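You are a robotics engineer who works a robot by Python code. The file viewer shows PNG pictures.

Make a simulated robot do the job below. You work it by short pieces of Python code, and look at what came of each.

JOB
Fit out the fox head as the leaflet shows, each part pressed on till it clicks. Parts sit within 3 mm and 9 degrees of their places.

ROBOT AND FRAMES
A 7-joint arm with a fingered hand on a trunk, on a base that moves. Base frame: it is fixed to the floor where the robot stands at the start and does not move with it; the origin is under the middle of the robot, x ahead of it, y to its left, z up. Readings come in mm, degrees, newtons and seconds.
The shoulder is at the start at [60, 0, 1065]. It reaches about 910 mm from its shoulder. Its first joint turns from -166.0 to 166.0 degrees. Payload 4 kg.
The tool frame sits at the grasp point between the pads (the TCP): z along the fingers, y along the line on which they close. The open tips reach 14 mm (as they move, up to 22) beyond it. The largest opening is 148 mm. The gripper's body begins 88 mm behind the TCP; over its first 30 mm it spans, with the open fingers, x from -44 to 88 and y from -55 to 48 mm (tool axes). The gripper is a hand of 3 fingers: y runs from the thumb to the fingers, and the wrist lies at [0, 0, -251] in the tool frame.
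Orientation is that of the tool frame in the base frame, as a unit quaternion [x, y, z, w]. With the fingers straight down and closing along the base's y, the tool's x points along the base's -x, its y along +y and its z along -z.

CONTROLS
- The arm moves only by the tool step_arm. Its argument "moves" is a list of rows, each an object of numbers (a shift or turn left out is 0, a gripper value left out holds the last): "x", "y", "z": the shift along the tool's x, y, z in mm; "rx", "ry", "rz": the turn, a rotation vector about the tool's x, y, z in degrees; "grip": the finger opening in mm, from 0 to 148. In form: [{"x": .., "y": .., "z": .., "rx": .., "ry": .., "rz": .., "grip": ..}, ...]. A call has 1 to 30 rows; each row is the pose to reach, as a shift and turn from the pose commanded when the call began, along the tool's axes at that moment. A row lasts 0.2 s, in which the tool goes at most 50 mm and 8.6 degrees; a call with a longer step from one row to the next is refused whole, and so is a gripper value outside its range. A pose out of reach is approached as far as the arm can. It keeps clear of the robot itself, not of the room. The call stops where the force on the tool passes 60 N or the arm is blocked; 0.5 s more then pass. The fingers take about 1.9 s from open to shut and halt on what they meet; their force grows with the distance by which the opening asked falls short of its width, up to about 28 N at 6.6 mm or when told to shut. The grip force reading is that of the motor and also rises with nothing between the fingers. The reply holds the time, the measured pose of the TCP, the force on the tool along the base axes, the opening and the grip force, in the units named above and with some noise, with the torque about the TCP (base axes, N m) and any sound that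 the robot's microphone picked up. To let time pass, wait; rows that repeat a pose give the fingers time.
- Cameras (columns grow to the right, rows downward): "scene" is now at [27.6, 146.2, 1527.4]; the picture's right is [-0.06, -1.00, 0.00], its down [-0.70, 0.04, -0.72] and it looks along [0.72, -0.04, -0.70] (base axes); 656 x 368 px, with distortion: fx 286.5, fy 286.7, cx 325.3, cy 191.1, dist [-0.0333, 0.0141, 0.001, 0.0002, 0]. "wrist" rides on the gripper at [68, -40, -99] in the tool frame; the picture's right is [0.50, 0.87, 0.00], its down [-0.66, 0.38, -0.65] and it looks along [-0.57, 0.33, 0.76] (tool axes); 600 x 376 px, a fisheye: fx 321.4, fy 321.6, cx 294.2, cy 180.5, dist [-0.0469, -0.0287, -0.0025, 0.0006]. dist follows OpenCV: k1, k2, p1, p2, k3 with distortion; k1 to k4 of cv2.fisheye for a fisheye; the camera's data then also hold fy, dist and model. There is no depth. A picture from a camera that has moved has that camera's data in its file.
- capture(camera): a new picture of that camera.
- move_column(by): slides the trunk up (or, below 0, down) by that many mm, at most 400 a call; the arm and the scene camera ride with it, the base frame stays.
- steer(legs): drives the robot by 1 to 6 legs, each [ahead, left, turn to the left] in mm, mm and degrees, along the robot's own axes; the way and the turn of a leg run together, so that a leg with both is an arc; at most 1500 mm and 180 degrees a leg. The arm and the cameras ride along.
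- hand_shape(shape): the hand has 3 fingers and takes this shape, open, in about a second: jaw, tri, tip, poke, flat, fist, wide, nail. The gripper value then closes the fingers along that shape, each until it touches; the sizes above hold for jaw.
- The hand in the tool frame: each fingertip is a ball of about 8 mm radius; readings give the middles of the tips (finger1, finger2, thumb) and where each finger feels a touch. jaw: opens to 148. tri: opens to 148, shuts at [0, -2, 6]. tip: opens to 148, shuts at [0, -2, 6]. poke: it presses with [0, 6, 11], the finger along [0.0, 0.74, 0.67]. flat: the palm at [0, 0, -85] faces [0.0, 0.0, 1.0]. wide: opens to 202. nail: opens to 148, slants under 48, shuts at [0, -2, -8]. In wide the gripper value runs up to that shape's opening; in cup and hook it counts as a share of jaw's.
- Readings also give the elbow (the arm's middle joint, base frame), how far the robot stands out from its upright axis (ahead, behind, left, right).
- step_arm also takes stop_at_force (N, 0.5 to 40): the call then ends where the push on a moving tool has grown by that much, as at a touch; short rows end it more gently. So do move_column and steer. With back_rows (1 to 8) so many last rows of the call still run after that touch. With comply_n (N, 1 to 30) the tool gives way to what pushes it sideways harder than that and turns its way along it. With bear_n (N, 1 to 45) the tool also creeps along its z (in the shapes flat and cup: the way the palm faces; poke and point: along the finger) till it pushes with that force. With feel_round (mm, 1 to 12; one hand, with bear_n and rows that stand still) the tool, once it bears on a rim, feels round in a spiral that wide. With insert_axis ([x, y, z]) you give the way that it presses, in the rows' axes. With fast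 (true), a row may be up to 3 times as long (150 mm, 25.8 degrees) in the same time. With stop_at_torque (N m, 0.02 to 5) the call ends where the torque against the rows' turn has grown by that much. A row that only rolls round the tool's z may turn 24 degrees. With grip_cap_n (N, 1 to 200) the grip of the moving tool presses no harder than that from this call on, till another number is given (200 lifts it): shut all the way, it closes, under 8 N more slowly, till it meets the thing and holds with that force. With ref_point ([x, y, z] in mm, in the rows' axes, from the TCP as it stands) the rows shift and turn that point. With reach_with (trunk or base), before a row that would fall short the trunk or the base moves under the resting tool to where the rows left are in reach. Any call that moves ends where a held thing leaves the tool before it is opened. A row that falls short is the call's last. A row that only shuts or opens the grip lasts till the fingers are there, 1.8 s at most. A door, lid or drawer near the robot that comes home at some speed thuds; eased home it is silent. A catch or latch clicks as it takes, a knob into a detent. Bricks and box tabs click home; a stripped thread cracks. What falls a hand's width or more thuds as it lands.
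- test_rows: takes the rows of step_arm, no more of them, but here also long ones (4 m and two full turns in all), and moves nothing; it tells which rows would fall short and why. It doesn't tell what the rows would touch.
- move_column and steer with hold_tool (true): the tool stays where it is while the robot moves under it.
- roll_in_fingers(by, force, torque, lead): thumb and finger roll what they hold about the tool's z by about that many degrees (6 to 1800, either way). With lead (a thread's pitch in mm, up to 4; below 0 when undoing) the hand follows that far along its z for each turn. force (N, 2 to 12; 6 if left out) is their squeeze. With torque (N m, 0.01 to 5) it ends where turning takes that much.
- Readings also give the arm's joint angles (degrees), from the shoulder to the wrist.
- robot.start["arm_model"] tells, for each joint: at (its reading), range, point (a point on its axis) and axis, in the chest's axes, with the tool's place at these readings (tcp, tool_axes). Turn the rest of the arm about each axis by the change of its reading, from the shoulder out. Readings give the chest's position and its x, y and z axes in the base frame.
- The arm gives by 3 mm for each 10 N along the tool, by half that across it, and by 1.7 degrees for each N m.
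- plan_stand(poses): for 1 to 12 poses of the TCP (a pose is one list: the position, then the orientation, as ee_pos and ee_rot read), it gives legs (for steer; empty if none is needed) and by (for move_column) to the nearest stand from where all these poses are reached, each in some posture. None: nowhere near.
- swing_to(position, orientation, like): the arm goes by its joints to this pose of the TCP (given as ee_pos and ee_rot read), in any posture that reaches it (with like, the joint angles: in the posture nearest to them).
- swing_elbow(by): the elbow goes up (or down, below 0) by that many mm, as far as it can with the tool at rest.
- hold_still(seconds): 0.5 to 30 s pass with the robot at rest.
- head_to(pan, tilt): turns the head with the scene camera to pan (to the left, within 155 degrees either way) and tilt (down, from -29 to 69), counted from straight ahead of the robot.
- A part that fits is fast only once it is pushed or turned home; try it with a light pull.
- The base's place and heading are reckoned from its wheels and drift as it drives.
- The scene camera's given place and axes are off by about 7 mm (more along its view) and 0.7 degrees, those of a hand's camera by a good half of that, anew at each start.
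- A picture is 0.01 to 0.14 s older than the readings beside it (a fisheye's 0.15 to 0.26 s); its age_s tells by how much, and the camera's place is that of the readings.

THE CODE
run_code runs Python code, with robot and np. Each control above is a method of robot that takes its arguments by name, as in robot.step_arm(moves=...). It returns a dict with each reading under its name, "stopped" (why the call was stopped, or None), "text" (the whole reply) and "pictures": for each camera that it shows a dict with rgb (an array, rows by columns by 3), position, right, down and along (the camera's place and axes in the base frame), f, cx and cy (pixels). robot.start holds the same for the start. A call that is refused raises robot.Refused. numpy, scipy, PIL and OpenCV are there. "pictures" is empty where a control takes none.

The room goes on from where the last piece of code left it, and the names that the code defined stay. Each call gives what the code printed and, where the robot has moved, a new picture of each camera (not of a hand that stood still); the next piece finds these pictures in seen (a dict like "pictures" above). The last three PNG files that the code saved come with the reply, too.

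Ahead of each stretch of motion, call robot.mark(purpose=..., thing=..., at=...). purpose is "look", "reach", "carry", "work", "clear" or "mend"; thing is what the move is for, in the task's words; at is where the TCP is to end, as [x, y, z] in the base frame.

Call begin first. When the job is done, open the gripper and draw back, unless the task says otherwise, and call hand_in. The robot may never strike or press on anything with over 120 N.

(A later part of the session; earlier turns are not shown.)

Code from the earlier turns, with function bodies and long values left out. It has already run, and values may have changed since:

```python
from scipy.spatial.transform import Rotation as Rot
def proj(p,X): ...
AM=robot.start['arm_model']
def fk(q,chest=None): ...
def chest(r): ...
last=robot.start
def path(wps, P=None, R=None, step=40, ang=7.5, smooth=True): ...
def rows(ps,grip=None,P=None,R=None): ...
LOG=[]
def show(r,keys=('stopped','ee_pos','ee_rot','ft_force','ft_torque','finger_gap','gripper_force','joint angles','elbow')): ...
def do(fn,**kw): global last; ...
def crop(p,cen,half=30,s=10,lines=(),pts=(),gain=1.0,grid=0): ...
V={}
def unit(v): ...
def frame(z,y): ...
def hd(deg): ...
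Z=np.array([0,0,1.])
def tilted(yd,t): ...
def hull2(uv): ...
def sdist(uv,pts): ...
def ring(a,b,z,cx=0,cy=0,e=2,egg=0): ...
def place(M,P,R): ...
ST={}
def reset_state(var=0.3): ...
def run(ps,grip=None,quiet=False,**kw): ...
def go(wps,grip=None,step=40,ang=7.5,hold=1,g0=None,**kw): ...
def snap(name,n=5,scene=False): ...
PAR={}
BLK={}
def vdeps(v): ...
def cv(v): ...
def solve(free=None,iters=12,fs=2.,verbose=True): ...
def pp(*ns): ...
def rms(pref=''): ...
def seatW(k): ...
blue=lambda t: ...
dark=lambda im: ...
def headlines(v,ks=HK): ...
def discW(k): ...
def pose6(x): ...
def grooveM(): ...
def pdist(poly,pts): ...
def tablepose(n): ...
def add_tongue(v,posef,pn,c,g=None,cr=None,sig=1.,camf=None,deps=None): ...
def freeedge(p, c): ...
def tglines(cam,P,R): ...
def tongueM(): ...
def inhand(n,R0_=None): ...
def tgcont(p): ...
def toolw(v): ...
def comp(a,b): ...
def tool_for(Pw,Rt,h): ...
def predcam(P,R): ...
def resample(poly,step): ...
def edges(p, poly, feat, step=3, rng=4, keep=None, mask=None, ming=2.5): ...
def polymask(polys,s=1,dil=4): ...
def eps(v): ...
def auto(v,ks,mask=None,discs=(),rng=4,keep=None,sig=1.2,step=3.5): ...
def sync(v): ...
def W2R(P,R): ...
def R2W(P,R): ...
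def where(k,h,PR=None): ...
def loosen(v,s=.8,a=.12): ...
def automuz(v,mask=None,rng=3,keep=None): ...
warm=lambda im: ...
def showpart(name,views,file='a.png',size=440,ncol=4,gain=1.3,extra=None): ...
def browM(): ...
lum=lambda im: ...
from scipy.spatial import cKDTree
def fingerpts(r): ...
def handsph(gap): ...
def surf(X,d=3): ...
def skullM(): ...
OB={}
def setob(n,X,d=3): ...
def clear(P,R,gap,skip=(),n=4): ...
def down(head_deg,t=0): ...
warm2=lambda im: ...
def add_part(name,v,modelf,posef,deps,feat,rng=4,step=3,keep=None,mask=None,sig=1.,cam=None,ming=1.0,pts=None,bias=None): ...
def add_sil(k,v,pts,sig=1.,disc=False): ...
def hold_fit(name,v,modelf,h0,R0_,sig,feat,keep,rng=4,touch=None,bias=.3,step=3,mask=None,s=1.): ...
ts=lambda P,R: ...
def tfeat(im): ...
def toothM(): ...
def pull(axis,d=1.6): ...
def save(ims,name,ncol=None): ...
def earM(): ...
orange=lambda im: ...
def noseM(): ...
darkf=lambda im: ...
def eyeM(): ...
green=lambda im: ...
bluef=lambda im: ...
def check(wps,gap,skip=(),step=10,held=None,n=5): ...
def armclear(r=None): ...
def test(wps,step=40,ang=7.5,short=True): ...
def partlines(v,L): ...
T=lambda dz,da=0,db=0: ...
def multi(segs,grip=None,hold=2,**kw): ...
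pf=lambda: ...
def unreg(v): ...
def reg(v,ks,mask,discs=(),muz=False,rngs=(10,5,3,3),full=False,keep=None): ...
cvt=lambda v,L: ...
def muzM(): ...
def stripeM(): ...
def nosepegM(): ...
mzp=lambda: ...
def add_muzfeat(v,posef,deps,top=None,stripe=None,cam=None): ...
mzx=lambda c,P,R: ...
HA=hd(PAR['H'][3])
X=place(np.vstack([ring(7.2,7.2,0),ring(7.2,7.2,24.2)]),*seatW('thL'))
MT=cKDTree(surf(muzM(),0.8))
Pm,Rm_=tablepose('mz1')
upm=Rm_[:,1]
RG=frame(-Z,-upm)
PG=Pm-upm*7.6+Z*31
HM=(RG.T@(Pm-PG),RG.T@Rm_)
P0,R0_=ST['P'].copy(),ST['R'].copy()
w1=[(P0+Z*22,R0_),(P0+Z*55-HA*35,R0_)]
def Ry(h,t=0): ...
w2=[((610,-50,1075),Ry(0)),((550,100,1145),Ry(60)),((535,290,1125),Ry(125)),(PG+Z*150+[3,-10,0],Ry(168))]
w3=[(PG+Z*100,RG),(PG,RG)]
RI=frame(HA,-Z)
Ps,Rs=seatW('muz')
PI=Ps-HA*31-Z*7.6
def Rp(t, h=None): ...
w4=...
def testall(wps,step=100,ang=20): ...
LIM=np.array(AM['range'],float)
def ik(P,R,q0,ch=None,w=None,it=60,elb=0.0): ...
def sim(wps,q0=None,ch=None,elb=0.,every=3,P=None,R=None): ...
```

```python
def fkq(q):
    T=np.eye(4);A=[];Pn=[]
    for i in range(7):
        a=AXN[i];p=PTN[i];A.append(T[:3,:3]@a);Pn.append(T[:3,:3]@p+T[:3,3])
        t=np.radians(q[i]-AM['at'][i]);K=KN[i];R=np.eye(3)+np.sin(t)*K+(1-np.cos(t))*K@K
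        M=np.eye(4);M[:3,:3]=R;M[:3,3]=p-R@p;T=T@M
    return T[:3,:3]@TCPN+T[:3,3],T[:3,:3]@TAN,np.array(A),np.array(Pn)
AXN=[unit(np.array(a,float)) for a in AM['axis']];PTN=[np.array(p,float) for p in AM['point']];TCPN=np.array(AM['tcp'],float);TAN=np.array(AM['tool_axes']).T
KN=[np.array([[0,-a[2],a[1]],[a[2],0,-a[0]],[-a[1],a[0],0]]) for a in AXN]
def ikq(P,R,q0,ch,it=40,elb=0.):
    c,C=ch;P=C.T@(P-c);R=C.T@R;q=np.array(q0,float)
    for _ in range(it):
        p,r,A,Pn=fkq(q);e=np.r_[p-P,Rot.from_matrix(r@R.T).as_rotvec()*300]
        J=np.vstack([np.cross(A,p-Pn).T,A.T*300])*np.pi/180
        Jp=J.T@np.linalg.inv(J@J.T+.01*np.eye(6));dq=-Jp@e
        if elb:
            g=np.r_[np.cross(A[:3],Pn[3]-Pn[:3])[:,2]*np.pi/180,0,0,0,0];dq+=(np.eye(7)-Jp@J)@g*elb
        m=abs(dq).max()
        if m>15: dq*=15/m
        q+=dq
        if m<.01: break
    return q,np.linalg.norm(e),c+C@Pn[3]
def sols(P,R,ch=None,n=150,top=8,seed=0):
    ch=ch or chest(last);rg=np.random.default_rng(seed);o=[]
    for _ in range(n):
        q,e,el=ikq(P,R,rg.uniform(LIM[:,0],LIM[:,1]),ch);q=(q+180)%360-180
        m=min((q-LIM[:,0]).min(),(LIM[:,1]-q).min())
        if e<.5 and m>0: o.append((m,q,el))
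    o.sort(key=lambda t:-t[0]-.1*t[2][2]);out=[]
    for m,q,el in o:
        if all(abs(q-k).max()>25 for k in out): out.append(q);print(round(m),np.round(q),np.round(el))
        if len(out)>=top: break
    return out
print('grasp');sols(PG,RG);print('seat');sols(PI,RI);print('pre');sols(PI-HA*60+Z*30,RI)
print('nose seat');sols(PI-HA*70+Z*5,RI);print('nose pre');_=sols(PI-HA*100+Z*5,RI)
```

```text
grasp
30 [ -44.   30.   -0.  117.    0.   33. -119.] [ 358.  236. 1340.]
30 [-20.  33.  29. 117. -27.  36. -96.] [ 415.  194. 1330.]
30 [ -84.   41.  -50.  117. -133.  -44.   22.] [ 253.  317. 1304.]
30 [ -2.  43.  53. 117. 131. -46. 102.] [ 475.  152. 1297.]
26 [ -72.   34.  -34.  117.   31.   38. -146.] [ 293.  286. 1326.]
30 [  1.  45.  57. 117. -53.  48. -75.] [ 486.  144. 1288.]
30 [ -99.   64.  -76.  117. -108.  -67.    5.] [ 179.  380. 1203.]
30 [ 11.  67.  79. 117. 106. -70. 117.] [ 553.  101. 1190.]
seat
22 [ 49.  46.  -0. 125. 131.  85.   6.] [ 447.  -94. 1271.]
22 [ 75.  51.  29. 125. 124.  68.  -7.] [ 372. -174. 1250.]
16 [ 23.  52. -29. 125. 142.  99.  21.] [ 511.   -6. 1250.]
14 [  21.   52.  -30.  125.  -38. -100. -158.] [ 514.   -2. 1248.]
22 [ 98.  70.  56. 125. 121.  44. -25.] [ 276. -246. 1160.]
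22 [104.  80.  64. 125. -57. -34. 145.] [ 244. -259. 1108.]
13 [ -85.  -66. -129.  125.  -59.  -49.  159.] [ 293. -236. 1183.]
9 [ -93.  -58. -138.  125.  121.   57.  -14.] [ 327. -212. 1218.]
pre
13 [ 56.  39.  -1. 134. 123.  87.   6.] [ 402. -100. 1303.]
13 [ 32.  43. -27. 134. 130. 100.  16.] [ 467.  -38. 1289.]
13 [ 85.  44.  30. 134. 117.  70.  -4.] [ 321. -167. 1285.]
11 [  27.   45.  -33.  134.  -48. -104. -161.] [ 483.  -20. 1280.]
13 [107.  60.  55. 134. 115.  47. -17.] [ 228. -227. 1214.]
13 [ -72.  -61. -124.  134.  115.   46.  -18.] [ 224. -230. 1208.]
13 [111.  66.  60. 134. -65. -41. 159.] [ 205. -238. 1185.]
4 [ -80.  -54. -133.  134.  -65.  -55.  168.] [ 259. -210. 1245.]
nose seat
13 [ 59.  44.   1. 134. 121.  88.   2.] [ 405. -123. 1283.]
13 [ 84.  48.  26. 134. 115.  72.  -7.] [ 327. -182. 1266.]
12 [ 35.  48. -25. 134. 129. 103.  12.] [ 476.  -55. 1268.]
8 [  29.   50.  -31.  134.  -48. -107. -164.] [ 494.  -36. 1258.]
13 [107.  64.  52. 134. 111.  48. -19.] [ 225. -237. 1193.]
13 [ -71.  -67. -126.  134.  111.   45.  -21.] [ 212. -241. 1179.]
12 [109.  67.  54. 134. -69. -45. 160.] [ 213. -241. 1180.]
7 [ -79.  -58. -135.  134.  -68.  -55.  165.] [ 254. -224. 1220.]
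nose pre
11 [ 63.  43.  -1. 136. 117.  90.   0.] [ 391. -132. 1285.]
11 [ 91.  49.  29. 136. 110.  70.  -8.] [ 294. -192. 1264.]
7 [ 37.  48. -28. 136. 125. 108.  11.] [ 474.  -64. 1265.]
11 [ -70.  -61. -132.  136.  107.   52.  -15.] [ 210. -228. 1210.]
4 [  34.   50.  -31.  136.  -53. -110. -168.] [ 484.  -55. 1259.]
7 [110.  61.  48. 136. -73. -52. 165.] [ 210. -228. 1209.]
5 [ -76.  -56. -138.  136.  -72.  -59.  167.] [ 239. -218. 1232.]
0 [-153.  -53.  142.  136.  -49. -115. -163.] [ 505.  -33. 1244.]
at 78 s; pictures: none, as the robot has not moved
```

```python
def t30(wps,P=None,R=None):
    ps=path(wps,ST['P'],ST['R'],20,4)
    if len(ps)>30: ps=[ps[int(round(i))] for i in np.linspace(0,len(ps)-1,31)[1:]]
    r=robot.test_rows(moves=rows(ps,None,ST['P'],ST['R']));print(len(ps),r['text'].split('\n')[0]);return r
r=t30(w1+w2+w3);print(r.keys())
for nm,ww in dict(a=[((610,-50,1075),Ry(-20)),((550,100,1145),Ry(10)),((535,290,1125),Ry(70)),(PG+Z*170+[3,-10,0],Ry(150))],
                  b=[((590,-50,1075),Ry(0)),((500,100,1145),Ry(60)),((480,290,1100),Ry(125)),(PG+Z*150+[0,-10,0],Ry(168))],
                  c=[((590,-50,1075),Ry(20)),((500,100,1145),Ry(100)),((480,290,1100),Ry(160)),(PG+Z*150+[0,-10,0],Ry(172))],
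                  d=[((560,-50,1050),Ry(0)),((440,100,1050),Ry(60)),((430,290,1020),Ry(125)),(PG+Z*130+[0,-10,0],Ry(168))]).items():
    print(nm);t30(w1+ww+w3)
```

```text
30 would fall short: row 24, 25, 26, 27, 28, 29, 30 (row 24: joint 6, 7 at its end (1 is at the shoulder); short by 4.0 mm and 19.0 degrees; another posture of the arm reaches the last pose; with reach_with the robot looks for a place from which the rows are in reach)
dict_keys(['stopped', 'text', 'would fall short', 'fingertips at the last pose, as now bent (base frame)', 'pictures'])
a
30 would fall short: row 25, 26, 27, 28, 29, 30 (row 25: joint 6, 7 at its end (1 is at the shoulder); short by 3.0 mm and 27.0 degrees; another posture of the arm reaches the last pose; with reach_with the robot looks for a place from which the rows are in reach)
b
30 would fall short: row 24, 25, 26, 27, 28, 29, 30 (row 24: joint 6, 7 at its end (1 is at the shoulder); short by 4.0 mm and 19.0 degrees; another posture of the arm reaches the last pose; with reach_with the robot looks for a place from which the rows are in reach)
c
30 would fall short: row 22, 23, 24, 25, 26, 27, 28, 29, 30 (row 22: the arm would meet the robot's body; short by 4.0 mm and 55.0 degrees; another posture of the arm reaches the last pose; with reach_with the robot looks for a place from which the rows are in reach)
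d
30 would fall short: row 24, 25, 26, 27, 28, 29, 30 (row 24: the arm would meet the robot's body; short by 4.0 mm and 65.0 degrees; another posture of the arm reaches the last pose; with reach_with the robot looks for a place from which the rows are in reach)
at 78 s; pictures: scene, wrist
```

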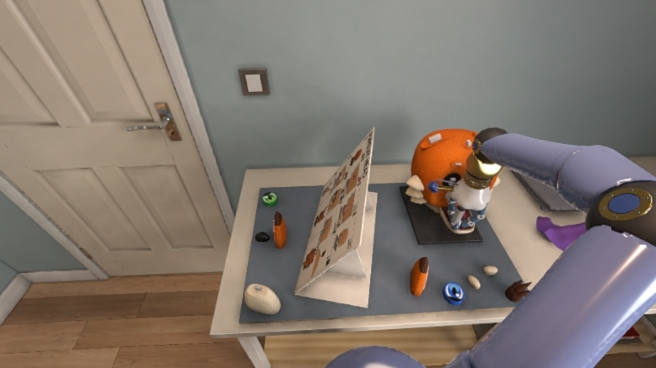

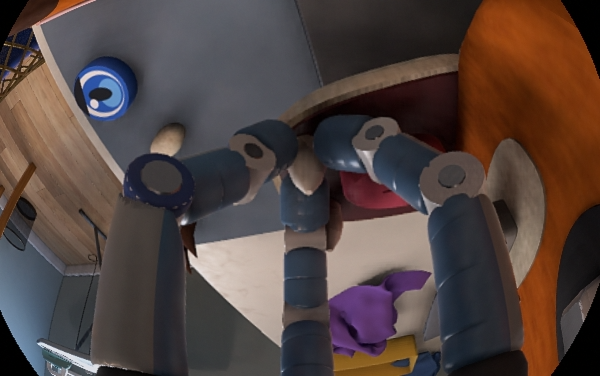

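```python
PA=np.array([575.,-10,1150]);RA=Ry(10)
w2=[((640,-75,1045),Ry(-22)),(PA,RA)]
ps1=path(w1[:1],P0,R0_,8,7.5,False)
ps2=path(w1[1:]+w2,*ps1[-1],40,7.5)
ps=[(P0,R0_)]+ps1+ps2+[ps2[-1]]
g=[16.5]*(1+len(ps1)+2)+list(np.linspace(25,88,len(ps2)-2))+[88]
print(len(ps),len(g))
for (p,r),gg in zip(ps,g): print(np.round(p),round(gg),clear(*R2W(p,r),gg,('toothL','peg_thL'),2))
print(robot.test_rows(moves=rows(ps,g,P0,R0_))['text'])
assert min(clear(*R2W(p,r),gg,('toothL','peg_thL'),1)[0][0] for (p,r),gg in zip(ps,g))>1
robot.mark(purpose='clear',thing='left tooth',at=PA.tolist())
r=run(ps,g)
```

```text
13 13
[719. -93. 928.] 16 [(-0.9, 'jaw', 'f10'), (0.3, 'toothR', 'f20')]
[719. -93. 936.] 16 [(2.9, 'toothR', 'f20'), (4.9, 'peg_muz', 'f11')]
[719. -93. 943.] 16 [(5.1, 'peg_eyeL', 'f12'), (5.5, 'toothR', 'f20')]
[719. -93. 950.] 16 [(2.0, 'peg_eyeL', 'f12'), (7.1, 'skull', 'f11')]
[693. -95. 977.] 16 [(23.2, 'peg_eyeL', 'f11'), (32.9, 'skull', 'f11')]
[ 670.  -90. 1004.] 16 [(49.2, 'peg_eyeL', 'f11'), (56.2, 'skull', 'f11')]
[ 650.  -79. 1032.] 25 [(74.4, 'peg_brL', 'f11'), (77.2, 'skull', 'f11')]
[ 632.  -67. 1058.] 38 [(99.4, 'peg_brL', 'f11'), (104.1, 'skull', 'f11')]
[ 618.  -53. 1081.] 50 [(128.3, 'peg_brL', 'f11'), (130.8, 'skull', 'f10')]
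[ 603.  -38. 1104.] 63 [(150.3, 'peg_brL', 'f20'), (152.7, 'skull', 'f10')]
[ 589.  -24. 1127.] 75 [(147.3, 'leaflet', 'f10'), (160.8, 'peg_brL', 'f20')]
[ 575.  -10. 1150.] 88 [(137.4, 'leaflet', 'f10'), (173.8, 'peg_brL', 'f20')]
[ 575.  -10. 1150.] 88 [(137.4, 'leaflet', 'f10'), (173.8, 'peg_brL', 'f20')]
every row is in reach
fingertips at the last pose, as now bent (base frame): [[578.0, 1.0, 1144.0], [583.0, -21.0, 1145.0], [562.0, -13.0, 1145.0]]
Traceback (most recent call last):
  File "code92", line 10, in <module>
    assert min(clear(*R2W(p,r),gg,('toothL','peg_thL'),1)[0][0] for (p,r),gg in zip(ps,g))>1
           ^^^^^^^^^^^^^^^^^^^^^^^^^^^^^^^^^^^^^^^^^^^^^^^^^^^^^^^^^^^^^^^^^^^^^^^^^^^^^^^^^
AssertionError
at 78 s; pictures: scene, wrist
```

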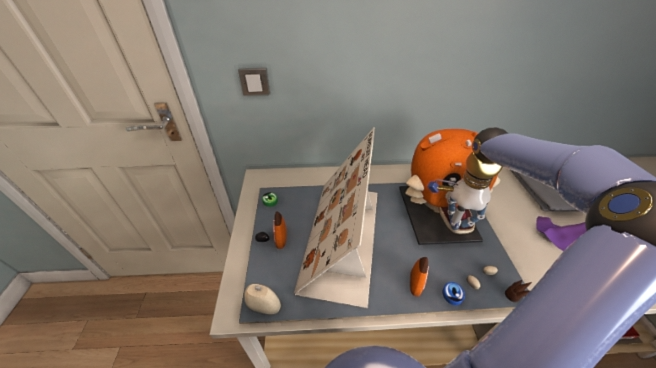

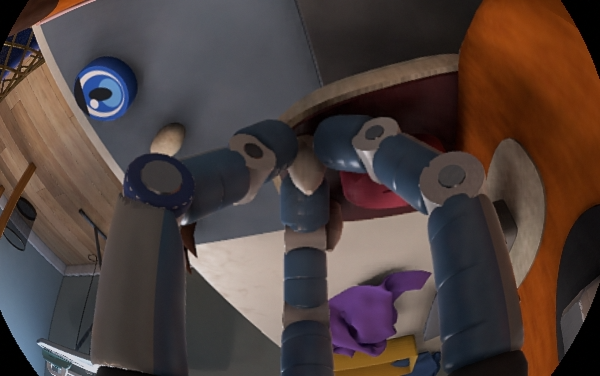

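```python
g=[17.5]*(1+len(ps1)+2)+list(np.linspace(25,88,len(ps2)-2))+[88]
robot.mark(purpose='clear',thing='left tooth',at=PA.tolist())
r=run(ps,g)
snap('D0',4,scene=True)
```

```text
{'stopped': None, 'ee_pos': [573.1, -10.7, 1148.9], 'ee_rot': [0.643, 0.766, -0.002, 0.0], 'ft_force': [-0.3, 0.5, -0.4], 'ft_torque': [0.02, -0.01, 0.02], 'finger_gap': 87.0, 'gripper_force': 0.0, 'joint angles': [-67.7, -20.6, -72.3, 100.0, -19.8, 86.8, -3.1], 'elbow': [250.2, -36.8, 1386.6]}
["joints allow a turn about the tool's z of: [190.0, -200.0]"]
err [-2.55 -0.04 -0.87] [-0.26  0.11 -0.09] tips [[44.3, 24.8, 6.3], [-45.5, 25.3, 6.6], [-0.5, -51.8, 5.9]]
at 81 s; pictures: scene, wrist
```

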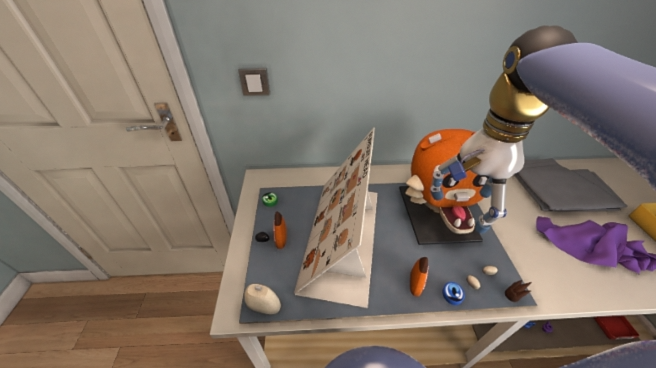

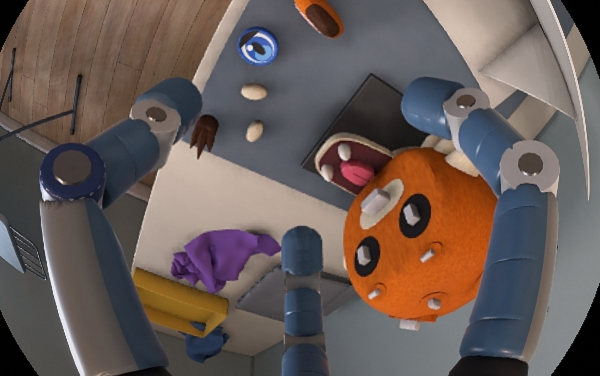

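```python
def jsim(q0,q1,gap,held=None,ch=None,n=12,skip=()):
    ch=ch or chest(last);worst=1e9
    for t in np.linspace(0,1,n):
        q=np.array(q0)*(1-t)+np.array(q1)*t;P,R,pts=fk(q,ch);Pw,Rw=R2W(P,R);c=clear(Pw,Rw,gap,skip,1)[0];o=[]
        for nm,a,b,rad in(('upper',pts[1],pts[3],70),('fore',pts[3],pts[5],58)):
            X=a+np.linspace(0,1,10)[:,None]*(b-a)
            for k,tt in OB.items(): o.append((round(float(tt.query(X)[0].min()-rad)),k,nm))
        h=None if held is None else min((round(float(tt.query(place(held,Pw,Rw))[0].min())),k) for k,tt in OB.items() if k not in skip)
        print(round(t,2),np.round(P),'z',np.round(R[:,2],2),np.round(pts[3]),c,min(o),h)
PB=PG+[5,-15,0];PB[2]=1110
qB=ikq(PB,RG,[-44,15,0,110,0,60,-119],chest(last));print(qB)
jsim(last['joint angles'],qB[0],88)
PB[2]=1060
qB=ikq(PB,RG,[-44,15,0,110,0,60,-119],chest(last));print(qB)
jsim(last['joint angles'],qB[0],88)
```

```text
(array([ -42.73,    6.55,   -0.6 ,   96.16,    0.07,   77.29, -121.13]), np.float64(0.0011379613390214405), array([ 285.3 ,  135.47, 1396.15]))
0.0 [ 572.  -11. 1150.] z [-0. -0. -1.] [ 248.  -36. 1385.] (138.3, 'leaflet', 'f10') (219, 'leaflet', 'upper') None
0.09 [ 578.   25. 1164.] z [ 0.04 -0.02 -1.  ] [ 247.  -19. 1390.] (115.8, 'leaflet', 'f10') (219, 'leaflet', 'upper') None
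0.18 [ 582.   62. 1174.] z [ 0.08 -0.03 -1.  ] [ 246.   -2. 1395.] (100.2, 'leaflet', 'f10') (219, 'leaflet', 'upper') None
0.27 [ 583.  100. 1181.] z [ 0.1  -0.04 -0.99] [ 247.   15. 1399.] (91.9, 'leaflet', 'f10') (219, 'leaflet', 'upper') None
0.36 [ 581.  139. 1183.] z [ 0.12 -0.04 -0.99] [ 249.   32. 1401.] (90.2, 'leaflet', 'f10') (219, 'leaflet', 'upper') None
0.45 [ 577.  178. 1181.] z [ 0.13 -0.04 -0.99] [ 251.   49. 1403.] (91.9, 'leaflet', 'f10') (219, 'leaflet', 'upper') None
0.55 [ 569.  217. 1175.] z [ 0.13 -0.04 -0.99] [ 255.   65. 1404.] (90.8, 'leaflet', 'th0') (219, 'leaflet', 'upper') None
0.64 [ 559.  255. 1166.] z [ 0.12 -0.03 -0.99] [ 260.   80. 1404.] (88.4, 'leaflet', 'th0') (219, 'leaflet', 'upper') None
0.73 [ 546.  291. 1154.] z [ 0.1  -0.03 -0.99] [ 265.   95. 1403.] (101.2, 'leaflet', 'th0') (218, 'leaflet', 'upper') None
0.82 [ 530.  325. 1140.] z [ 0.08 -0.02 -1.  ] [ 271.  110. 1401.] (126.9, 'leaflet', 'th0') (217, 'leaflet', 'upper') None
0.91 [ 510.  358. 1125.] z [ 0.04 -0.01 -1.  ] [ 278.  123. 1399.] (147.1, 'leaflet', 'f10') (216, 'leaflet', 'upper') None
1.0 [ 488.  388. 1110.] z [-0.  0. -1.] [ 285.  135. 1396.] (161.8, 'leaflet', 'f10') (214, 'leaflet', 'upper') None
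(array([ -42.7 ,    8.1 ,   -0.56,  103.19,    0.09,   68.72, -121.15]), np.float64(0.0001562769417433078), array([ 290.84,  142.46, 1394.01]))
0.0 [ 572.  -11. 1150.] z [-0. -0. -1.] [ 248.  -36. 1385.] (138.3, 'leaflet', 'f10') (219, 'leaflet', 'upper') None
0.09 [ 579.   26. 1161.] z [ 0.04 -0.02 -1.  ] [ 247.  -18. 1391.] (112.2, 'leaflet', 'f10') (219, 'leaflet', 'upper') None
0.18 [ 584.   64. 1167.] z [ 0.08 -0.03 -1.  ] [ 247.   -0. 1395.] (92.3, 'leaflet', 'f10') (219, 'leaflet', 'upper') None
0.27 [ 585.  104. 1169.] z [ 0.11 -0.04 -0.99] [ 248.   17. 1399.] (79.5, 'leaflet', 'f10') (219, 'leaflet', 'upper') None
0.36 [ 584.  144. 1167.] z [ 0.13 -0.04 -0.99] [ 250.   35. 1402.] (74.4, 'leaflet', 'f10') (219, 'leaflet', 'upper') None
0.45 [ 580.  183. 1160.] z [ 0.14 -0.05 -0.99] [ 253.   52. 1403.] (74.1, 'leaflet', 'f10') (219, 'leaflet', 'upper') None
0.55 [ 573.  222. 1149.] z [ 0.14 -0.04 -0.99] [ 257.   69. 1404.] (65.5, 'leaflet', 'th0') (219, 'leaflet', 'upper') None
0.64 [ 563.  259. 1135.] z [ 0.13 -0.04 -0.99] [ 262.   86. 1404.] (63.2, 'leaflet', 'th0') (219, 'leaflet', 'upper') None
0.73 [ 549.  295. 1119.] z [ 0.11 -0.03 -0.99] [ 268.  101. 1402.] (82.6, 'leaflet', 'th0') (218, 'leaflet', 'upper') None
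0.82 [ 532.  328. 1100.] z [ 0.08 -0.02 -1.  ] [ 275.  116. 1400.] (109.7, 'leaflet', 'th0') (216, 'leaflet', 'upper') None
0.91 [ 512.  359. 1080.] z [ 0.04 -0.01 -1.  ] [ 283.  130. 1397.] (126.7, 'leaflet', 'f10') (215, 'leaflet', 'upper') None
1.0 [ 488.  388. 1060.] z [-0.  0. -1.] [ 291.  142. 1394.] (139.3, 'leaflet', 'f10') (212, 'leaflet', 'upper') None
at 81 s; pictures: none, as the robot has not moved
```

```python
PB[2]=1110
qB=ikq(PB,RG,[-44,15,0,110,0,60,-119],chest(last))[0]
def swing(P,R,like):
    r=do('swing_to',position=[float(x) for x in P],orientation=[float(x) for x in Rot.from_matrix(R).as_quat()],like=[float(x) for x in like]);show(r);reset_state();ST['act']=(ST['P'].copy(),ST['R']);print('err',ST['P']-P,np.degrees(Rot.from_matrix(ST['R']@R.T).as_rotvec()));return r
robot.mark(purpose='reach',thing='muzzle',at=PG.tolist())
r=swing(PB,RG,qB)
test([(PG+Z*100,RG),(PG,RG)])
snap('D1',4,scene=True)
```

```text
{'stopped': None, 'ee_pos': [487.5, 387.3, 1109.4], 'ee_rot': [-0.659, 0.753, 0.001, -0.001], 'ft_force': [-0.3, 0.3, 0.4], 'ft_torque': [-0.03, 0.0, -0.02], 'finger_gap': 87.7, 'gripper_force': 0.0, 'joint angles': [-47.7, 6.5, -5.9, 96.2, 0.8, 77.4, -121.6], 'elbow': [284.6, 135.5, 1397.4]}
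err [-1.38  0.1  -0.68] [-0.01  0.07  0.  ]
7 every row is in reach
at 84 s; pictures: scene, wrist
```

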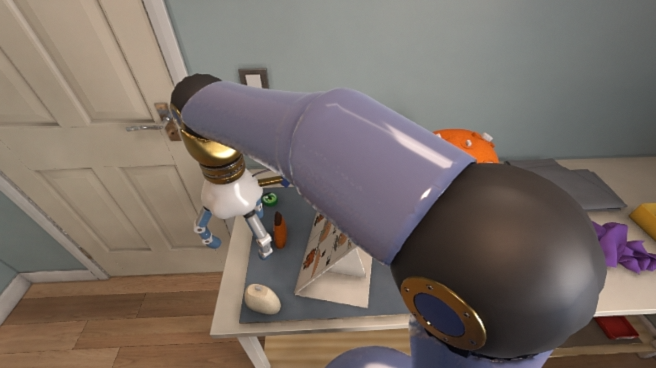

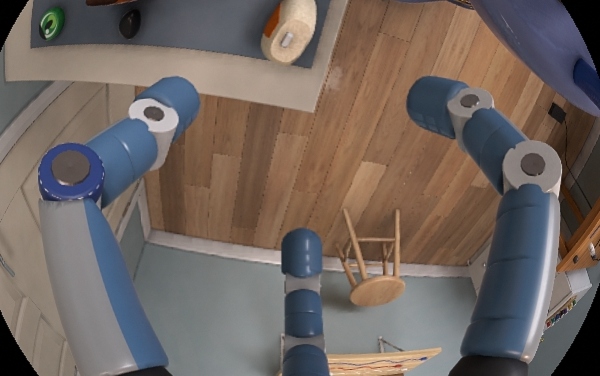

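```python
w=[(PG+Z*85,RG)]
assert check(w,88)>10
r=go(w,hold=2)
snap('D2',5)
mf=lambda:tablepose('mz1')
for v in('D1','D2'):
    add_part('mz1',v,muzM,mf,['mz1','mzM'],warm2,rng=6,mask=None)
showpart('mz1',['D1','D2'],size=800,ncol=2,extra=mzx)
```

```text
19 [(30.2, 'muzzle', 'f10', 18), (85.6, 'leaflet', 'cam', 18), (101.0, 'mat', 'f10', 18), (131.7, 'ea1', 'th0', 18), (172.0, 'no1', 'th0', 18)]
{'stopped': None, 'ee_pos': [484.0, 403.1, 924.5], 'ee_rot': [-0.657, 0.754, 0.0, -0.001], 'ft_force': [-0.6, 0.4, 0.1], 'ft_torque': [-0.01, 0.0, 0.01], 'finger_gap': 87.7, 'gripper_force': 0.0, 'joint angles': [-46.7, 19.5, -3.0, 113.8, 1.5, 46.8, -120.3], 'elbow': [324.2, 197.6, 1369.7]}
['mean force: [0.25, 0.53, -0.56]', "joints allow a turn about the tool's z of: [340.0, -110.0]"]
err [0.55 0.93 0.79] [-0.02  0.02 -0.14] tips [[44.8, 26.4, 5.8], [-45.5, 25.3, 6.6], [-0.5, -51.8, 5.9]]
at 86 s; pictures: scene, wrist, a.png
```

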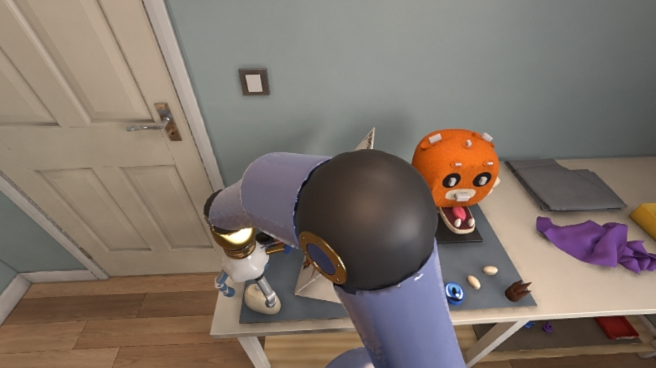

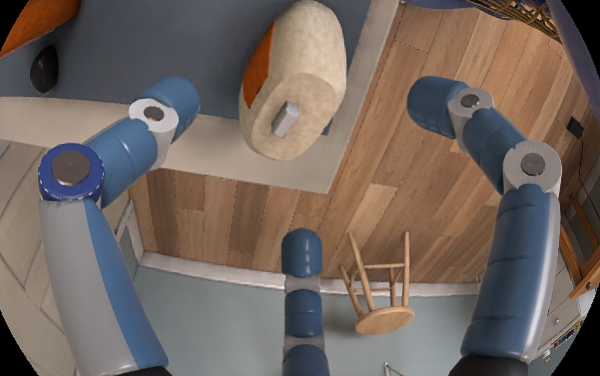

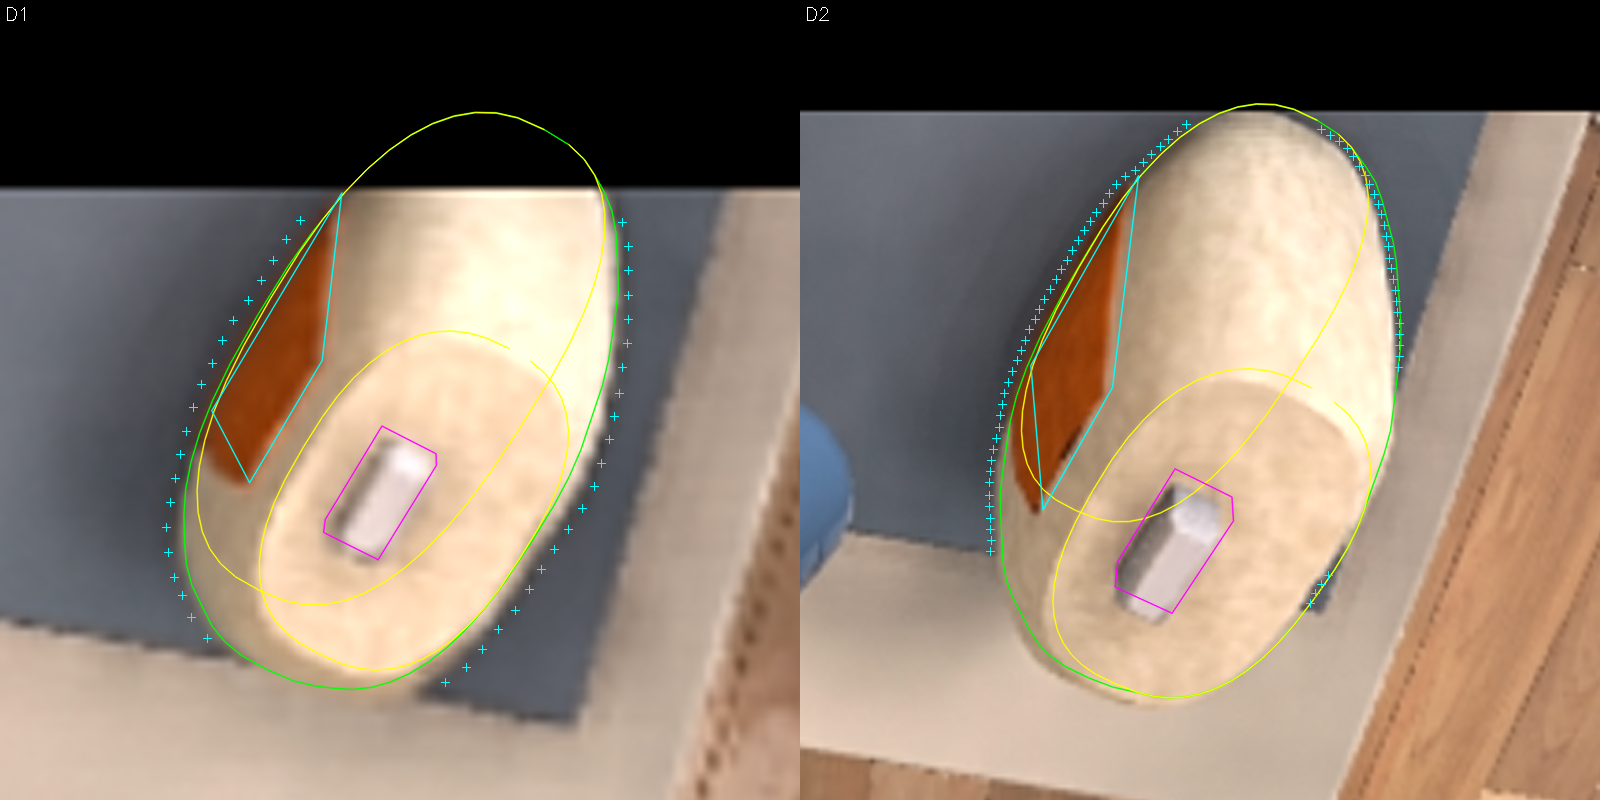

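```python
save([crop(V['D2']['p'],(292,80),(62,84),11,grid=10,gain=1.1)],'a.png')
save([crop(V['D2']['p'],(286,119),(26,26),24,grid=5,gain=1.1),crop(V['D1']['p'],(287,38),(26,26),24,grid=5,gain=1.0)],'b.png',2)
```

```text
at 86 s; pictures: a.png, b.png
```

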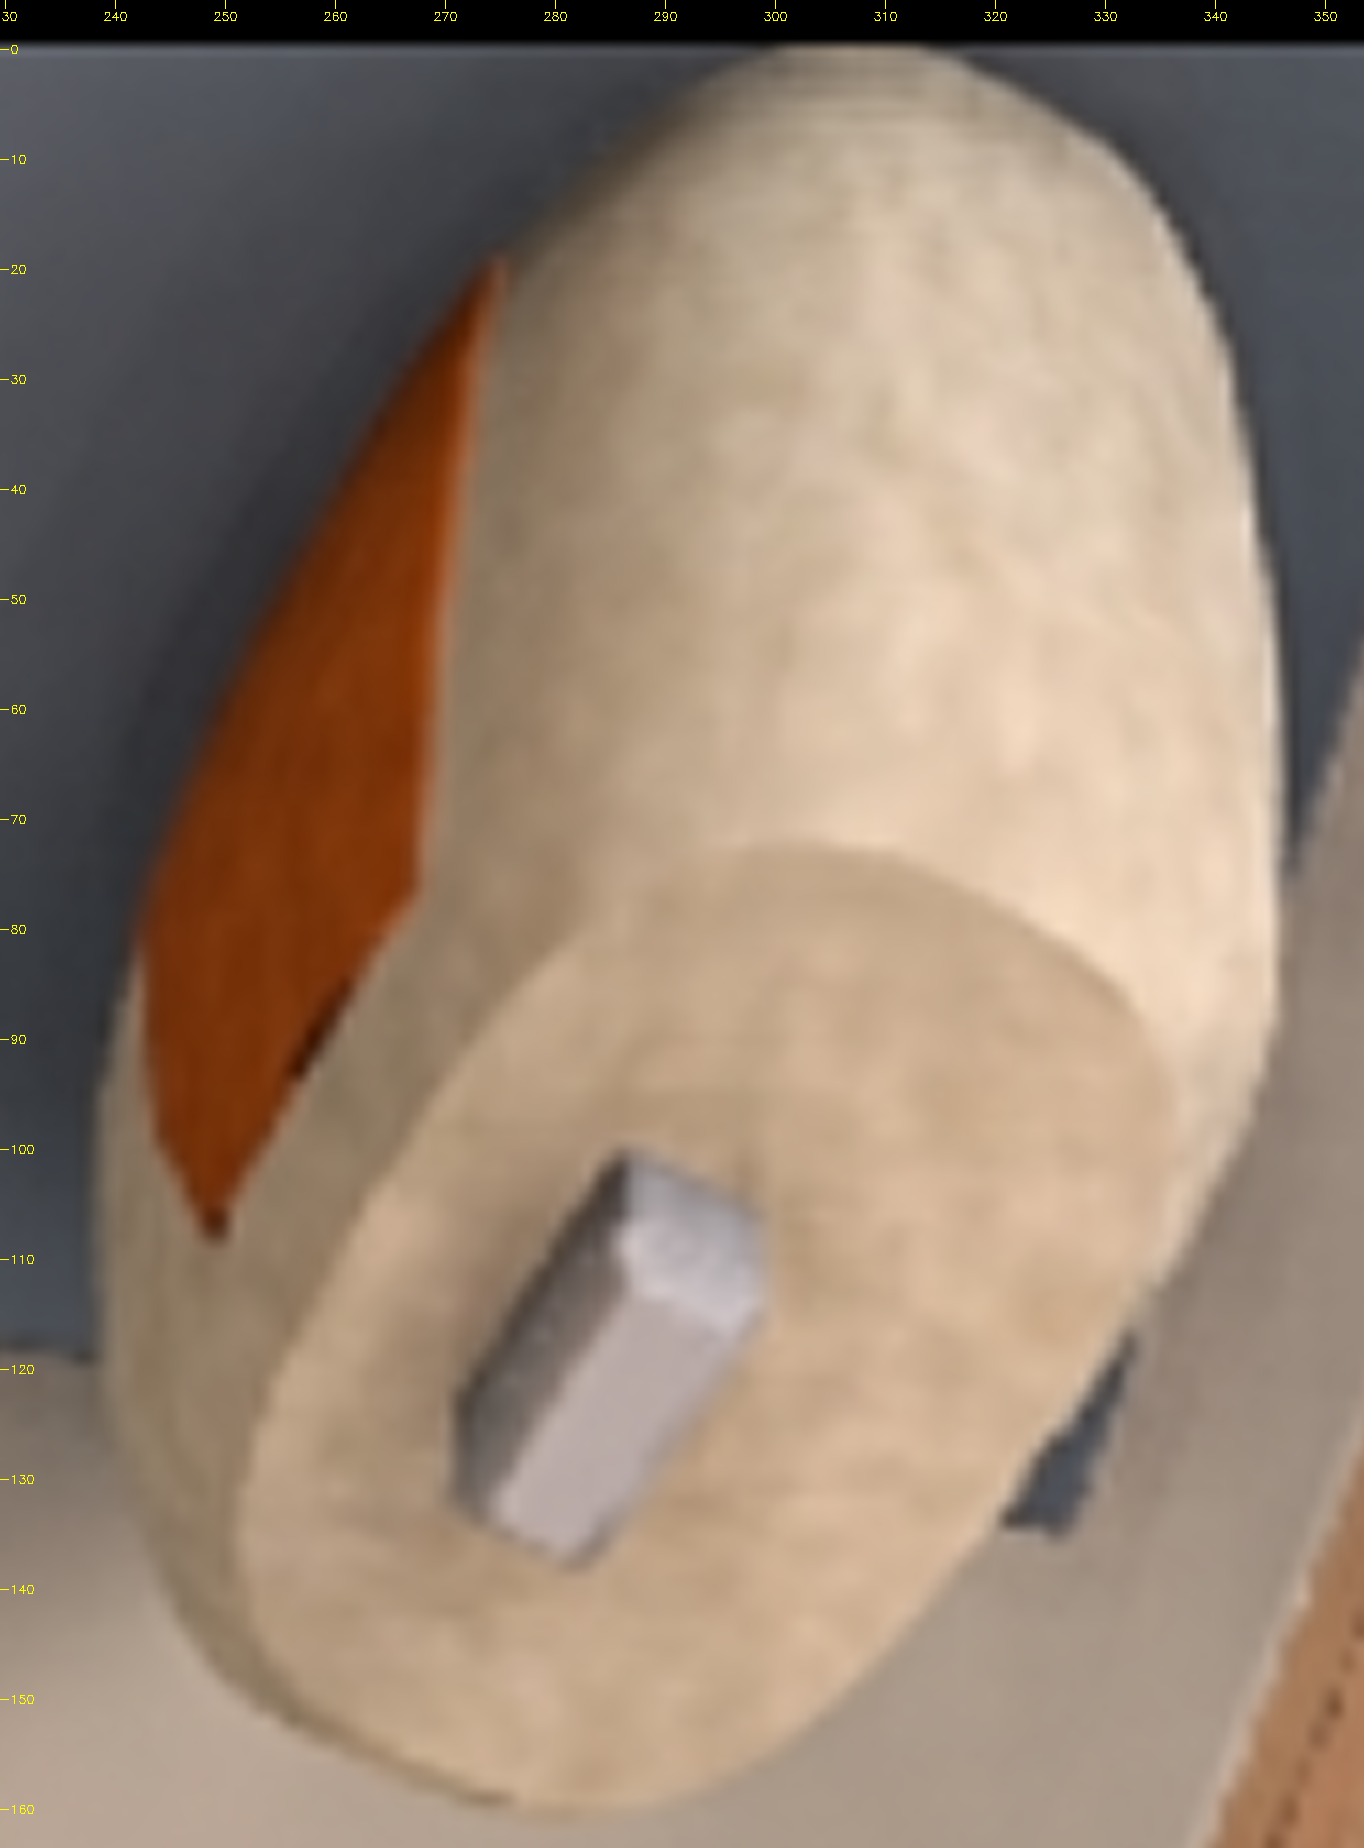

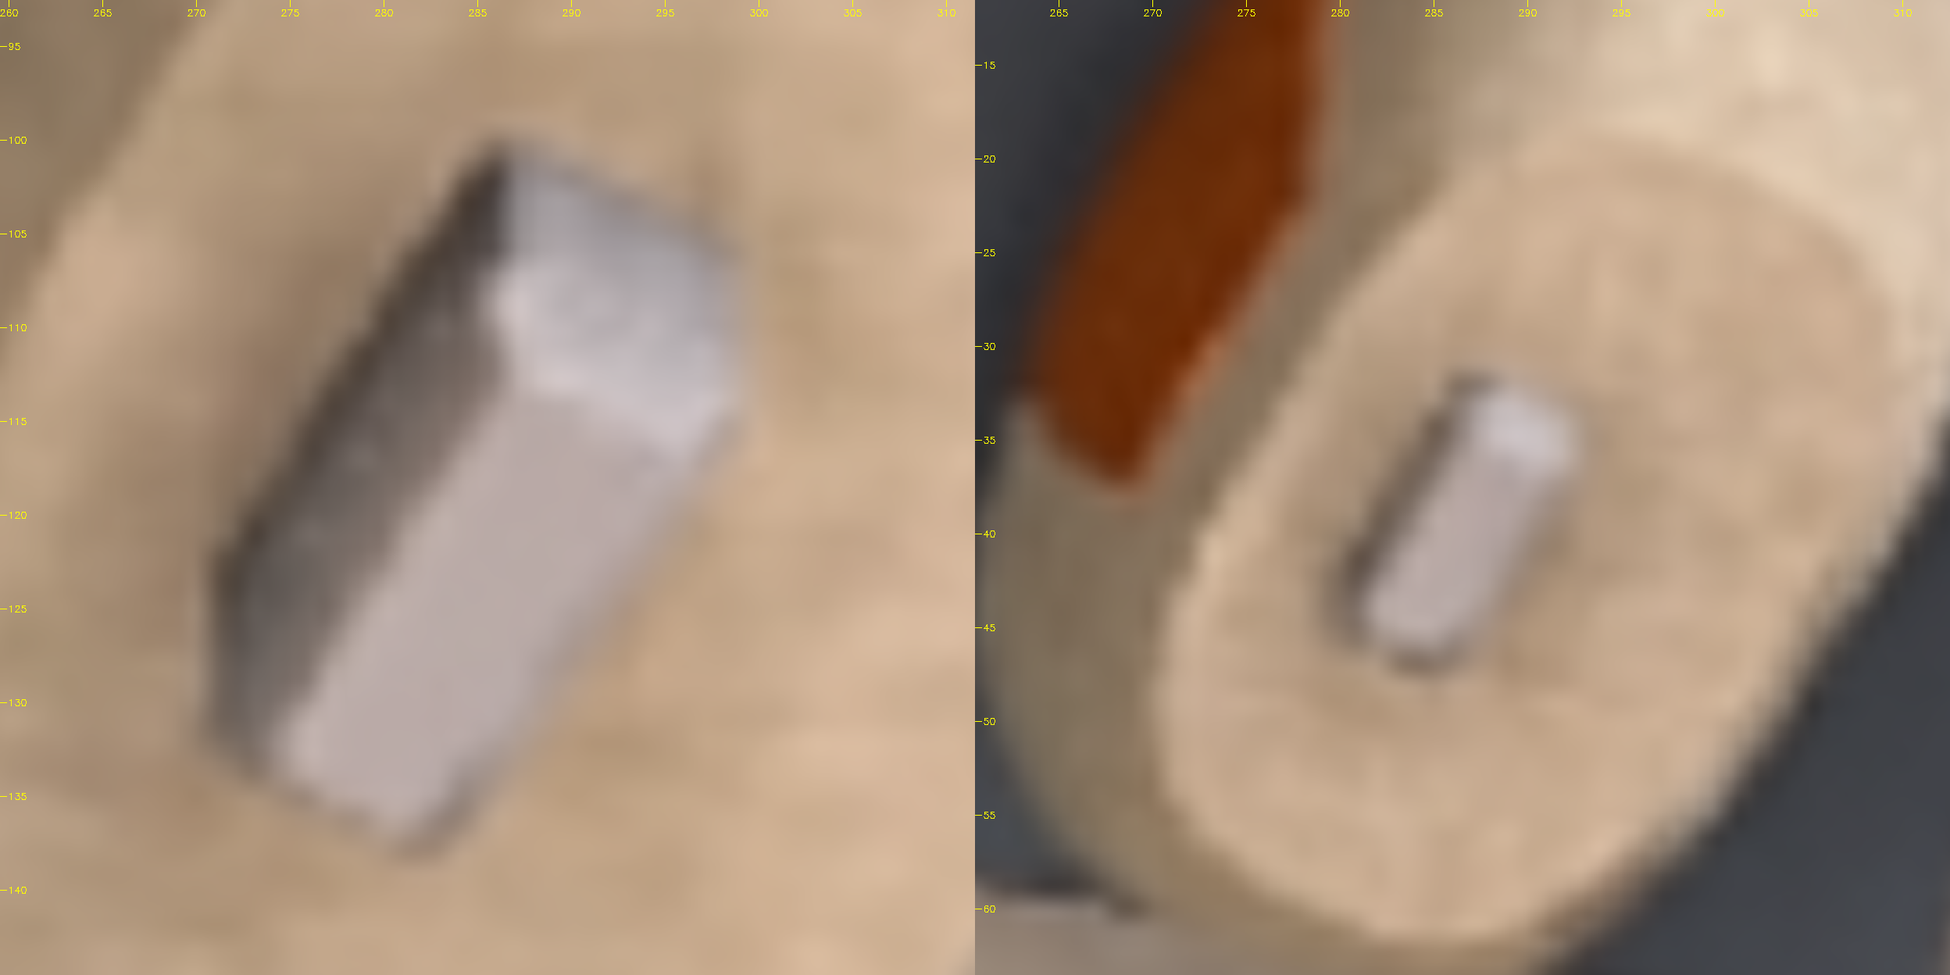

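```python
add_muzfeat('D2',mf,['mz1'],top=[(302,72.2),(312,73.8),(322,78.5),(330,84.3),(335,91),(336.5,98),(282,80),(275,87),(268.3,96.5),(260.5,109),(254.5,120),(251.3,133),(252.5,142),(257,151),(266,156.3),(276,159.6),(286,160.2),(295,157.3),(304,151),(313,142),(322,130),(330,118)],stripe={0:(249,108.8),1:(267.8,77),3:(275.6,18.8)})
add_muzfeat('D1',mf,['mz1'],top=[(295,18.8),(302,21),(308,26),(309.7,31),(286,21),(280,28),(274,37.5),(270.5,47),(270.8,54),(276,59.3),(284,61.8),(291,60.3),(297,56.5)],stripe={0:(269,38.2),1:(278.6,22.5)})
print(np.round(proj(cv('D2'),place(stripeM(),*mf())),1))
add_part('np1','D2',nosepegM,mf,['mz1','mzP','mzM'],None,pts=[(286,99.7),(292,102.3),(298.8,105.8),(299.3,110),(299.2,115),(294,123),(289,130.5),(284.5,136.5),(281,138.3),(275,135.3),(270.2,131.5),(270.3,127),(270.8,122),(275,115.5),(280,107.8)],sig=.6)
add_part('np1','D1',nosepegM,mf,['mz1','mzP','mzM'],None,pts=[(286.5,31.2),(290,32.3),(293,34.5),(292.5,37.5),(289.5,42.5),(286.5,47),(283,47.5),(279.3,45),(279.7,42),(283,36.5)],sig=.7)
BLK['np_top_D2']=(vdeps('D2')+['mz1','mzP','mzM'],lambda:sdist(proj(cv('D2'),place(nosepegM()[8:],*mf())),np.array([(287,112.5),(295.7,116.7),(281,122),(274.3,133.5),(281.5,137.3),(289,126.5)]))/.6)
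solve(['mz1','mzM','mzS','mzP','vD1','vD2','vC1','vW1','vW3','vW4','vW0'])
for v in('D1','D2'):
    add_part('mz1',v,muzM,mf,['mz1','mzM'],warm2,rng=3,mask=None)
solve(['mz1','mzM','mzS','mzP','vD1','vD2','vC1','vW1','vW3','vW4','vW0'])
pp('mz1','mzM','mzS','mzP','vD1','vD2');rms('mz');rms('p_mz');rms('p_np')
showpart('mz1',['D1','D2'],size=800,ncol=2,extra=mzx,gain=1.1)
```

```text
[[251.1 107.1]
 [269.9  74.2]
 [247.8  68.2]
 [276.9  16.9]]
cost 192.2 iters 5 N 75
cost 193.0 iters 2 N 75
mz1 [490.65 401.75 -97.45] +- [0.28 0.16 0.21]
mzM [45.11 44.61 41.59 37.   31.12 24.23 22.34 24.31 23.04 21.6  19.67 15.19  0.18 -0.44 -1.31 -2.25 -2.68 81.05  2.58] +- [0.26 0.41 0.47 0.47 0.47 0.16 0.35 0.32 0.49 0.47 0.35 0.13 0.34 0.36 0.37 0.4  0.3  0.22 0.06]
mzS [ 9.63 15.52 72.01 20.91 21.28  1.  ] +- [0.17 0.33 0.36 0.22 0.39 0.46]
mzP [ 1.36 14.82  7.22  8.3   1.96] +- [0.3  0.23 0.18 0.29 0.2 ]
vD1 [-0.09 -0.52 -0.01  0.08  0.    0.  ] +- [0.34 0.36 0.42 0.06 0.06 0.08]
vD2 [ 0.8  -0.87 -0.31  0.03  0.03  0.02] +- [0.26 0.23 0.36 0.07 0.07 0.08]
{'mzSm': 0.8, 'mzT_W0': 0.9, 'mzT_W1': 0.5, 'mzS_W1': 0.5, 'mzT_W3': 0.5, 'mzS_W3': 0.4, 'mzT_W4': 0.3, 'mzS_W4': 0.5, 'mzT_C1': 0.4, 'mzS_C1': 0.5, 'mzT_D2': 0.6, 'mzS_D2': 0.7, 'mzT_D1': 0.4, 'mzS_D1': 0.3}
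{'p_mz1_W0': 0.6, 'p_mz1_W1': 0.5, 'p_mz1_W3': 0.5, 'p_mz1_W4': 0.9, 'p_mz1_C1': 0.8, 'p_mz1_S0': 0.5, 'p_mz1_SA1': 0.5, 'p_mz1_D1': 0.4, 'p_mz1_D2': 0.4}
{'p_np1_C1': 0.8, 'p_np1_W1': 0.7, 'p_np1_W3': 0.9, 'p_np1_D2': 0.8, 'p_np1_D1': 0.4}
at 86 s; pictures: a.png
```

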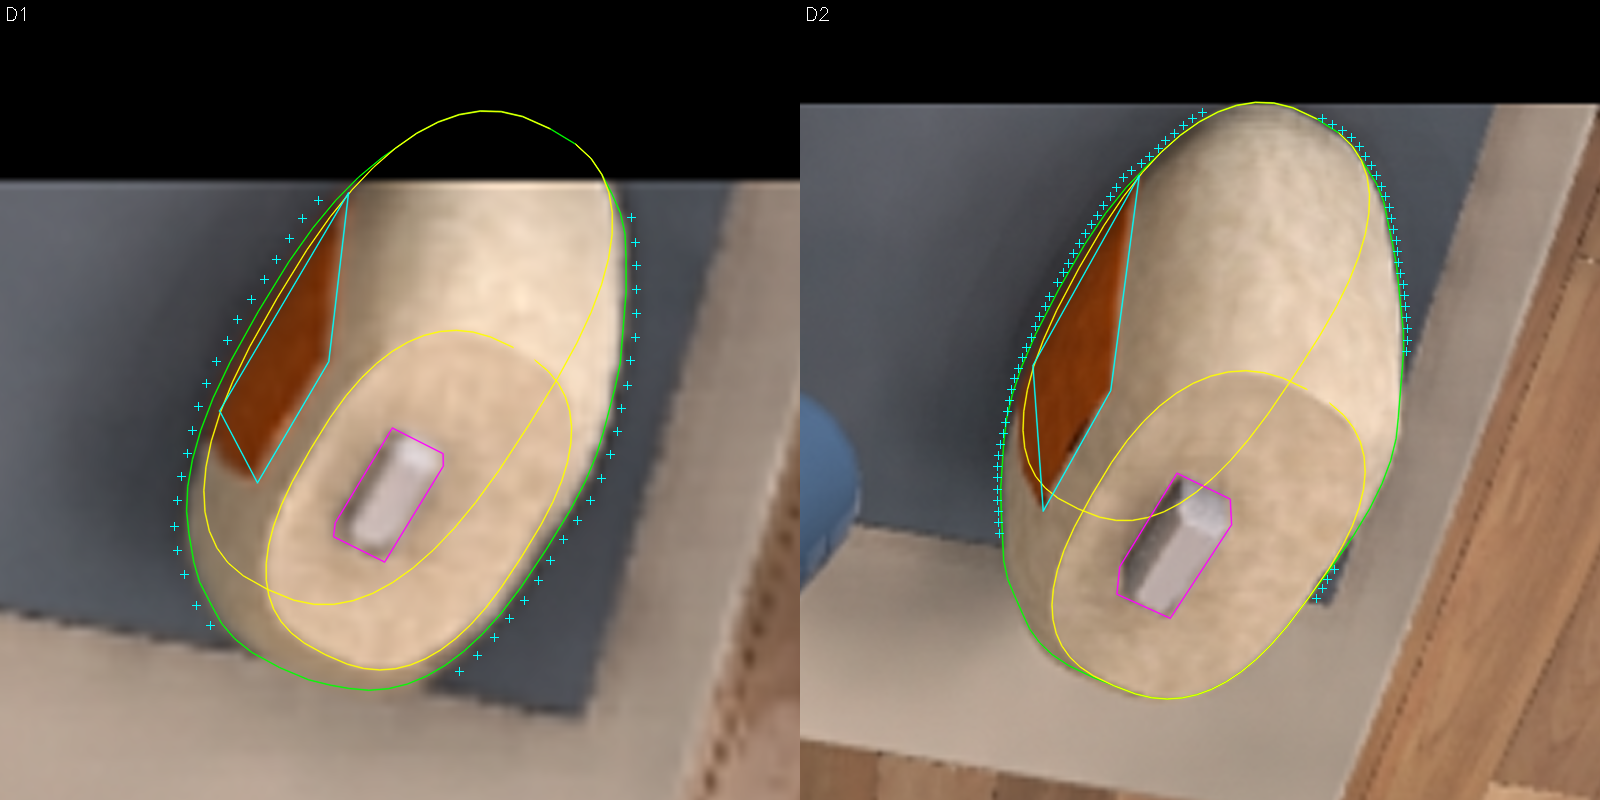

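```python
sync('D2')
Pm,Rm_=tablepose('mz1');upm=Rm_[:,1]
RG=frame(-Z,-upm);PG=Pm-upm*7.9+Z*31
setob('muzzle',place(np.vstack([muzM(),nosepegM()]),Pm,Rm_),2)
w=[(PG,RG)]
assert check(w,80)>3
r=go(w,grip=80,g0=88,step=25,hold=2)
snap('D3',5)
showpart('mz1',['D2'],size=800,ncol=1,extra=mzx,gain=1.1)
c=cv('D3');save([crop(V['D3']['p'],(300,160),(160,160),5,[hull2(proj(c,place(muzM(),*mf())))[0]]+mzx(c,*mf()),grid=20,gain=1.2)],'a.png')
```

```text
9 [(6.8, 'muzzle', 'f10', 8), (16.0, 'mat', 'f10', 8), (43.8, 'leaflet', 'cam', 8), (110.1, 'ea1', 'th1', 8), (146.5, 'no1', 'th1', 8)]
{'stopped': None, 'ee_pos': [483.6, 402.5, 839.2], 'ee_rot': [-0.661, 0.75, -0.002, 0.002], 'ft_force': [0.5, 0.2, -0.1], 'ft_torque': [0.03, -0.01, -0.01], 'finger_gap': 80.1, 'gripper_force': 0.1, 'joint angles': [-47.4, 29.5, -3.7, 116.9, 2.9, 33.4, -122.0], 'elbow': [350.0, 239.9, 1340.7]}
['mean force: [0.13, 0.52, -0.61]', "joints allow a turn about the tool's z of: [350.0, -110.0]"]
err [-0.21  0.05  0.47] [ 0.05 -0.23  0.25] tips [[42.2, 23.6, 5.8], [-41.1, 23.8, 6.8], [-0.6, -48.1, 5.9]]
at 87 s; pictures: scene, wrist, a.png
```

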